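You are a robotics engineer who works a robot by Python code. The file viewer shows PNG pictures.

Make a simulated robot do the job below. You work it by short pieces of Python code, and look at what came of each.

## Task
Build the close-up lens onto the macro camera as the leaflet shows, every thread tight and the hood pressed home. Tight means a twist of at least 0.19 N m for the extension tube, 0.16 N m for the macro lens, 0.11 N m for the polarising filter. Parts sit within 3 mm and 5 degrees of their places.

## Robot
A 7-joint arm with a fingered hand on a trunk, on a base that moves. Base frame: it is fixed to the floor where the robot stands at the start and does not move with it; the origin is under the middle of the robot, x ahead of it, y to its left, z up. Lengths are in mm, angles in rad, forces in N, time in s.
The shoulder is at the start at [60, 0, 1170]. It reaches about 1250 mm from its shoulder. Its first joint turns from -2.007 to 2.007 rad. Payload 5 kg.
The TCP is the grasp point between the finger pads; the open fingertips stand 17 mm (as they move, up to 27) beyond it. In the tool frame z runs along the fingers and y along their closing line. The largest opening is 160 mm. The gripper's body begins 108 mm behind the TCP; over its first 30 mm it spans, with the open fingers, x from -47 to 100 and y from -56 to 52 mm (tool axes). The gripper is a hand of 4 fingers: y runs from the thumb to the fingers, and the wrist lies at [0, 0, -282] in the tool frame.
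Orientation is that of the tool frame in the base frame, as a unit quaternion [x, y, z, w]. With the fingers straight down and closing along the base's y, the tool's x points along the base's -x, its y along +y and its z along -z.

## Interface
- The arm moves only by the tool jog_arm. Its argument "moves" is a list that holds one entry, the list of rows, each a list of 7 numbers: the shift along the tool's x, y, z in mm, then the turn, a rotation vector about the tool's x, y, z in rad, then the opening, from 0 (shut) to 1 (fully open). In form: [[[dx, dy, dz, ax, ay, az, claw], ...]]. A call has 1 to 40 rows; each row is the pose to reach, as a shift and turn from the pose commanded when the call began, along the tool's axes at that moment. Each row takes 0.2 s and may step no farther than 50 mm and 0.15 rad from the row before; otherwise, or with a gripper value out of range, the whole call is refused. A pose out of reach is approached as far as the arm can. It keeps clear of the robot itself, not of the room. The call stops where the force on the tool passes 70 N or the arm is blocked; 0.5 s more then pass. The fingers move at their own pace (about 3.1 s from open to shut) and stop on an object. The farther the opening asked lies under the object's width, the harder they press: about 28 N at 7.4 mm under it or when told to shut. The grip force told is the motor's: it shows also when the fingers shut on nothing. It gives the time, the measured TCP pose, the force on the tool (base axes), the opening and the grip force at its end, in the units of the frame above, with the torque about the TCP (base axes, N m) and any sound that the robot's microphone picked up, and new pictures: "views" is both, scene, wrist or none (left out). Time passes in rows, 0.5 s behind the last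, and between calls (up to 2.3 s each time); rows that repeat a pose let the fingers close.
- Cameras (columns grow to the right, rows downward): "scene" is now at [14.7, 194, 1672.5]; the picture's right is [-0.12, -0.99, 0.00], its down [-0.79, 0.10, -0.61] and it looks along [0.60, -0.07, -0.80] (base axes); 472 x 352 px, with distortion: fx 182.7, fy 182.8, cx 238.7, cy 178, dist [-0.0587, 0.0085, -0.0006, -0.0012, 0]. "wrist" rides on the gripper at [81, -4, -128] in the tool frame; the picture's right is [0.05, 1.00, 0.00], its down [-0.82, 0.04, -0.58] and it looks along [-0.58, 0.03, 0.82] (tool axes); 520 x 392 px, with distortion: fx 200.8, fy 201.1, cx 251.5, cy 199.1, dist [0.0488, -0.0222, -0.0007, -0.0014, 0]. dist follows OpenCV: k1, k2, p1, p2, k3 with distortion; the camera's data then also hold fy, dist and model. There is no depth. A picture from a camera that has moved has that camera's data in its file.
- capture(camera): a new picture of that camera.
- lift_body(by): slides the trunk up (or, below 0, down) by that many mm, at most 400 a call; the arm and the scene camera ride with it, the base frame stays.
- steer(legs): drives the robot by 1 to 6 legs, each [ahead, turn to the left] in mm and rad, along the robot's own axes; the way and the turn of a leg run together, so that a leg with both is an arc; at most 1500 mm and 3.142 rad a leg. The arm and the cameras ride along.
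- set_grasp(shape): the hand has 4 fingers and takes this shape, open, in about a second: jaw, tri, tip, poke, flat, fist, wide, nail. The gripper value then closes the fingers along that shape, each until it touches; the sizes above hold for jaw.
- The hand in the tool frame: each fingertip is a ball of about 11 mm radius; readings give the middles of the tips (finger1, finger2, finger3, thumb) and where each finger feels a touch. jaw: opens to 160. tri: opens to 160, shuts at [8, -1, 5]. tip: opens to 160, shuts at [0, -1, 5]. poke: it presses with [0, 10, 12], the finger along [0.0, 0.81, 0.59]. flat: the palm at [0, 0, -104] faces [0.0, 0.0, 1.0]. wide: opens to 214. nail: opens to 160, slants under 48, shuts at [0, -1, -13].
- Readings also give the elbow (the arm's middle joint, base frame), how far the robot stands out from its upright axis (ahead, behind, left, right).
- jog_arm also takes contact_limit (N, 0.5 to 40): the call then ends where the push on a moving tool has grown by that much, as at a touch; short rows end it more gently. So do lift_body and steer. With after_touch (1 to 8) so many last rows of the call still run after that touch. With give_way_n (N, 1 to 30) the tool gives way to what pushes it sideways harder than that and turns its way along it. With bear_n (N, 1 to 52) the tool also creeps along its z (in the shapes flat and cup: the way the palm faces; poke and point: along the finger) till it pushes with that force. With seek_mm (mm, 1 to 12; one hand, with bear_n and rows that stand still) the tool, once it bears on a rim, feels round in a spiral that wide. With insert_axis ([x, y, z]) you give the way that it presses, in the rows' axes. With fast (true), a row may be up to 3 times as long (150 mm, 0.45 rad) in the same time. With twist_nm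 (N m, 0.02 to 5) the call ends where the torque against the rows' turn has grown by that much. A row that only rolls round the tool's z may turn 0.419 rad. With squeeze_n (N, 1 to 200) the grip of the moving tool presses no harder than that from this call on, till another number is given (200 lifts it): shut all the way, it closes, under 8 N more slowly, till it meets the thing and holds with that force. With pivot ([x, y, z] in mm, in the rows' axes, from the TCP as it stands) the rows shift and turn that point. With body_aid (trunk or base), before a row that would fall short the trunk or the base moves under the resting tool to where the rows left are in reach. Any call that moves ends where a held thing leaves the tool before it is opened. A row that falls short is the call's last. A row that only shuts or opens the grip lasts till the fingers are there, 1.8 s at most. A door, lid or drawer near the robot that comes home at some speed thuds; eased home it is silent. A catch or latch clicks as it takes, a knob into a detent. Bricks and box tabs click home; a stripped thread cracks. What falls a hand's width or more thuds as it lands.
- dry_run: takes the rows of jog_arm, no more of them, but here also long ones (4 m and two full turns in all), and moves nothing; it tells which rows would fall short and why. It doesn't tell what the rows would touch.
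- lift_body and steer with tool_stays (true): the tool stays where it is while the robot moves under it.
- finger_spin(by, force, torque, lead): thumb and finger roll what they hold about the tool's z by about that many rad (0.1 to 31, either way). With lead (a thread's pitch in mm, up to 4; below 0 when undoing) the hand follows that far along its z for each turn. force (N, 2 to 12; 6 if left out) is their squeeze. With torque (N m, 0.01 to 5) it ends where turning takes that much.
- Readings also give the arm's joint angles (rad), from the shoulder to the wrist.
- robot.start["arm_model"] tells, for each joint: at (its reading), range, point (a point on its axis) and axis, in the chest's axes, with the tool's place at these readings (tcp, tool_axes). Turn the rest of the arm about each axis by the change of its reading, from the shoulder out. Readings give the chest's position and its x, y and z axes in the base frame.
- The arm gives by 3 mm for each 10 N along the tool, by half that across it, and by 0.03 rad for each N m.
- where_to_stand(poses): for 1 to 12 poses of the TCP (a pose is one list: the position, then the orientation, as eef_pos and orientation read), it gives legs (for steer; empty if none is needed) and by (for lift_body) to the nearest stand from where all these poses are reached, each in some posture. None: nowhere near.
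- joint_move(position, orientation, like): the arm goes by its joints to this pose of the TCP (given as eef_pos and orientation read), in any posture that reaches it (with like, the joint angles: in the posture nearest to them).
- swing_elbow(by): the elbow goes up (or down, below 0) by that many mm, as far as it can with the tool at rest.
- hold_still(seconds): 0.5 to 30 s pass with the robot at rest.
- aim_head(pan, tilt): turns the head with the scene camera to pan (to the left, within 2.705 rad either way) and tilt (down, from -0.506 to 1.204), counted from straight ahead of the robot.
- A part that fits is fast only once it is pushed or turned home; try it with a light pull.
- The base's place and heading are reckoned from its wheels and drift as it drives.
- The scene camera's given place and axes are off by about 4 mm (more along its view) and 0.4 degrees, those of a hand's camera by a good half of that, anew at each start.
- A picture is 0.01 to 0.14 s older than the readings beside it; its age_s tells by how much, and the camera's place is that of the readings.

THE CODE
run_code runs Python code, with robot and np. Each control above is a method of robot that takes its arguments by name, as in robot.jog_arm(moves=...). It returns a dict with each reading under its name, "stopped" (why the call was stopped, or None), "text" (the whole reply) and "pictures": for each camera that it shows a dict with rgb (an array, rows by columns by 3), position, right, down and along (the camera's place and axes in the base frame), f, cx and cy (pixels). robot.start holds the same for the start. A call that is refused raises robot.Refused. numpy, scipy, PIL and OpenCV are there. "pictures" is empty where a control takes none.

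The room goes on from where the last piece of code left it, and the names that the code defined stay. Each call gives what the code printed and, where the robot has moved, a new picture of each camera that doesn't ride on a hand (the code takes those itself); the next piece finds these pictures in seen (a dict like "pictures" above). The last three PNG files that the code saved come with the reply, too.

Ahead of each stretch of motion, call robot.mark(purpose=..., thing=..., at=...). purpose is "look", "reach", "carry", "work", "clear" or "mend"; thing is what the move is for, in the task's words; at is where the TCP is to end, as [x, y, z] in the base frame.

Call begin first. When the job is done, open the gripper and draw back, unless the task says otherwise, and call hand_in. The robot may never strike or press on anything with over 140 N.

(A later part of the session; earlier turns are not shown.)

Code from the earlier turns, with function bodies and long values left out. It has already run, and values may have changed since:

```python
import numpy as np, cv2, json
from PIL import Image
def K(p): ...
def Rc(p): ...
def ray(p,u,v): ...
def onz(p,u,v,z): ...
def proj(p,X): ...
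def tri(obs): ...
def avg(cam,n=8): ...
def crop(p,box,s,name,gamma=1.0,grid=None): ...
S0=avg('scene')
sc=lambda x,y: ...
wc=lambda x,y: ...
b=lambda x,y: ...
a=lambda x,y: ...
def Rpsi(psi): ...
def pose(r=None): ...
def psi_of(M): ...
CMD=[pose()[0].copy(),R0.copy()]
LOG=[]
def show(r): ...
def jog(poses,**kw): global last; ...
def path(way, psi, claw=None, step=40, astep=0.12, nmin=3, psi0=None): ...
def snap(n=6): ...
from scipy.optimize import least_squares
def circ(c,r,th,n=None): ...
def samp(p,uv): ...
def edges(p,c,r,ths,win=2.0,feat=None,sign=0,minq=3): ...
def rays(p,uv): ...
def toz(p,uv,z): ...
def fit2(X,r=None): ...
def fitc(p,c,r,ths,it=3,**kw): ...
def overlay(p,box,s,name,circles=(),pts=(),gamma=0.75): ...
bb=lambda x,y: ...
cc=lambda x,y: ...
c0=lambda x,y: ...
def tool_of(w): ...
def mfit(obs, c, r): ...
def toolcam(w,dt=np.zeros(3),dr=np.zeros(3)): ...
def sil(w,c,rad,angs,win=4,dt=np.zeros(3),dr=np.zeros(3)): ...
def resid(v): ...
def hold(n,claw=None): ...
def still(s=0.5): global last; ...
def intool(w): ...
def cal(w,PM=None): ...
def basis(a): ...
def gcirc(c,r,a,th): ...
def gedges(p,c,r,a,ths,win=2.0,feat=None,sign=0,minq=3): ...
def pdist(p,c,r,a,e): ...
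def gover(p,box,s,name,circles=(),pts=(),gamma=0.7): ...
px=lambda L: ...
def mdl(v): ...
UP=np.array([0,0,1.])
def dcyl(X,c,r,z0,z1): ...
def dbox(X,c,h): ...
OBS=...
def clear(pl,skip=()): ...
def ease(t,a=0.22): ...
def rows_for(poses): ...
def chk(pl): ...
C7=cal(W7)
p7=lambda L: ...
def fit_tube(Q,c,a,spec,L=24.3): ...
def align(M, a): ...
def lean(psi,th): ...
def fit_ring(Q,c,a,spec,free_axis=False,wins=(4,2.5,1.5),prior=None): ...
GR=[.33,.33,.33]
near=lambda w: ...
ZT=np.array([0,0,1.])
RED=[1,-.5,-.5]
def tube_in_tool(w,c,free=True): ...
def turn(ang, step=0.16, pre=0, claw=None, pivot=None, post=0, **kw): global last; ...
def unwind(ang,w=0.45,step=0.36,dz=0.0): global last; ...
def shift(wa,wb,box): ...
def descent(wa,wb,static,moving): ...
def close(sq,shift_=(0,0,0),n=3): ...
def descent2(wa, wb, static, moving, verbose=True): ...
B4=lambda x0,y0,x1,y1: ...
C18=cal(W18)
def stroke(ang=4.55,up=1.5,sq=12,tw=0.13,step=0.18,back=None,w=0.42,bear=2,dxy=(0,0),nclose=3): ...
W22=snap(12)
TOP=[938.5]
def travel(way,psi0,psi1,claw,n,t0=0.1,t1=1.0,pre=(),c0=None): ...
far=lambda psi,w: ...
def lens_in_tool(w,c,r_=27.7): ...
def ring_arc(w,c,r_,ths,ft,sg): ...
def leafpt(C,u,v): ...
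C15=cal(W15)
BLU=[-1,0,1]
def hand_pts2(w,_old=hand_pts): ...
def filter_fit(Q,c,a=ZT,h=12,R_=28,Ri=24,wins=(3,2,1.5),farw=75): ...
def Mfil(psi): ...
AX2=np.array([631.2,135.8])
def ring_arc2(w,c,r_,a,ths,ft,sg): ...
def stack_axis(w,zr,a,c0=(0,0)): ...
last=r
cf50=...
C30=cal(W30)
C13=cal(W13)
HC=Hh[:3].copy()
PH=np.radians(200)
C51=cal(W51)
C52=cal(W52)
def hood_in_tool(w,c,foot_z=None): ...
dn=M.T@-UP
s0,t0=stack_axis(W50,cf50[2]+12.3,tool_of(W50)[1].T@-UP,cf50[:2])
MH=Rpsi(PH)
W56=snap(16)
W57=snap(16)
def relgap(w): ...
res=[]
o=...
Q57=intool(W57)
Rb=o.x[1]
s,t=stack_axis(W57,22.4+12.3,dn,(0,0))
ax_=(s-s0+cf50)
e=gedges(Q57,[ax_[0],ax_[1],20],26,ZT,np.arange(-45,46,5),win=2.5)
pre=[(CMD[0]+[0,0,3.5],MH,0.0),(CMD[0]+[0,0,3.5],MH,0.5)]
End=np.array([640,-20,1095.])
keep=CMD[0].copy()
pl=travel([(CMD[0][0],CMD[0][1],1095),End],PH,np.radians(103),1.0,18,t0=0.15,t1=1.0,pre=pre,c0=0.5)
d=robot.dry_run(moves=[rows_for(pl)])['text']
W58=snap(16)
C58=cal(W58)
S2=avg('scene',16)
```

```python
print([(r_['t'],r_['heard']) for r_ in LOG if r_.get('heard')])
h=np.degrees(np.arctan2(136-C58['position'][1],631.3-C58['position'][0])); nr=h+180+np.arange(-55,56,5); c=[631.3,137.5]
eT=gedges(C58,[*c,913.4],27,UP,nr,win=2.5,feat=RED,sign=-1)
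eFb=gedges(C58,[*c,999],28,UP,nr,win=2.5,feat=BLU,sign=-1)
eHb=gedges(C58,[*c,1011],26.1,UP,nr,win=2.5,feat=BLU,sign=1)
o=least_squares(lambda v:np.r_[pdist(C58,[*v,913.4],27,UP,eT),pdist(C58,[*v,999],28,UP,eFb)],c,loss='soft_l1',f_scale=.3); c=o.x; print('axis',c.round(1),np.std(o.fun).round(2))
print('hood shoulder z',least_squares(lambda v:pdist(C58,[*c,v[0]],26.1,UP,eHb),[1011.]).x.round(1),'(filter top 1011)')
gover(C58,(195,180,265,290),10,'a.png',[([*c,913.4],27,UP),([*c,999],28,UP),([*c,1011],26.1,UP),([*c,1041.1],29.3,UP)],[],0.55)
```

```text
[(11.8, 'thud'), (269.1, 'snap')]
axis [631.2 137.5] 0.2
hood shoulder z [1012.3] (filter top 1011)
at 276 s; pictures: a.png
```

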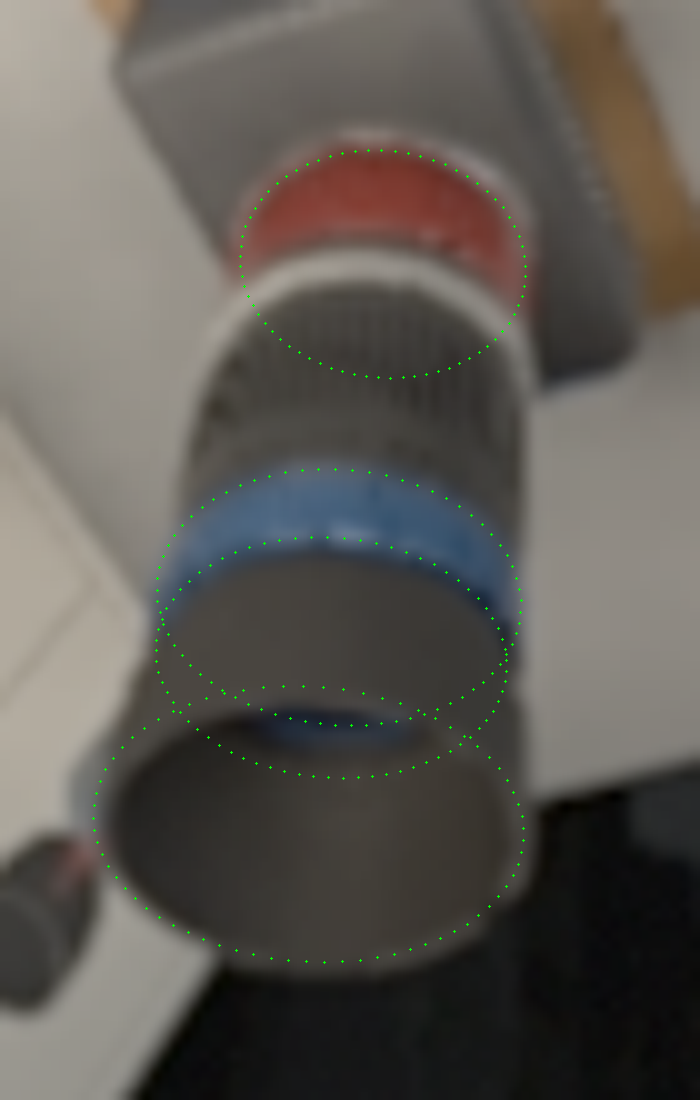

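Request:
hand_in()

```text
Handed in.
```

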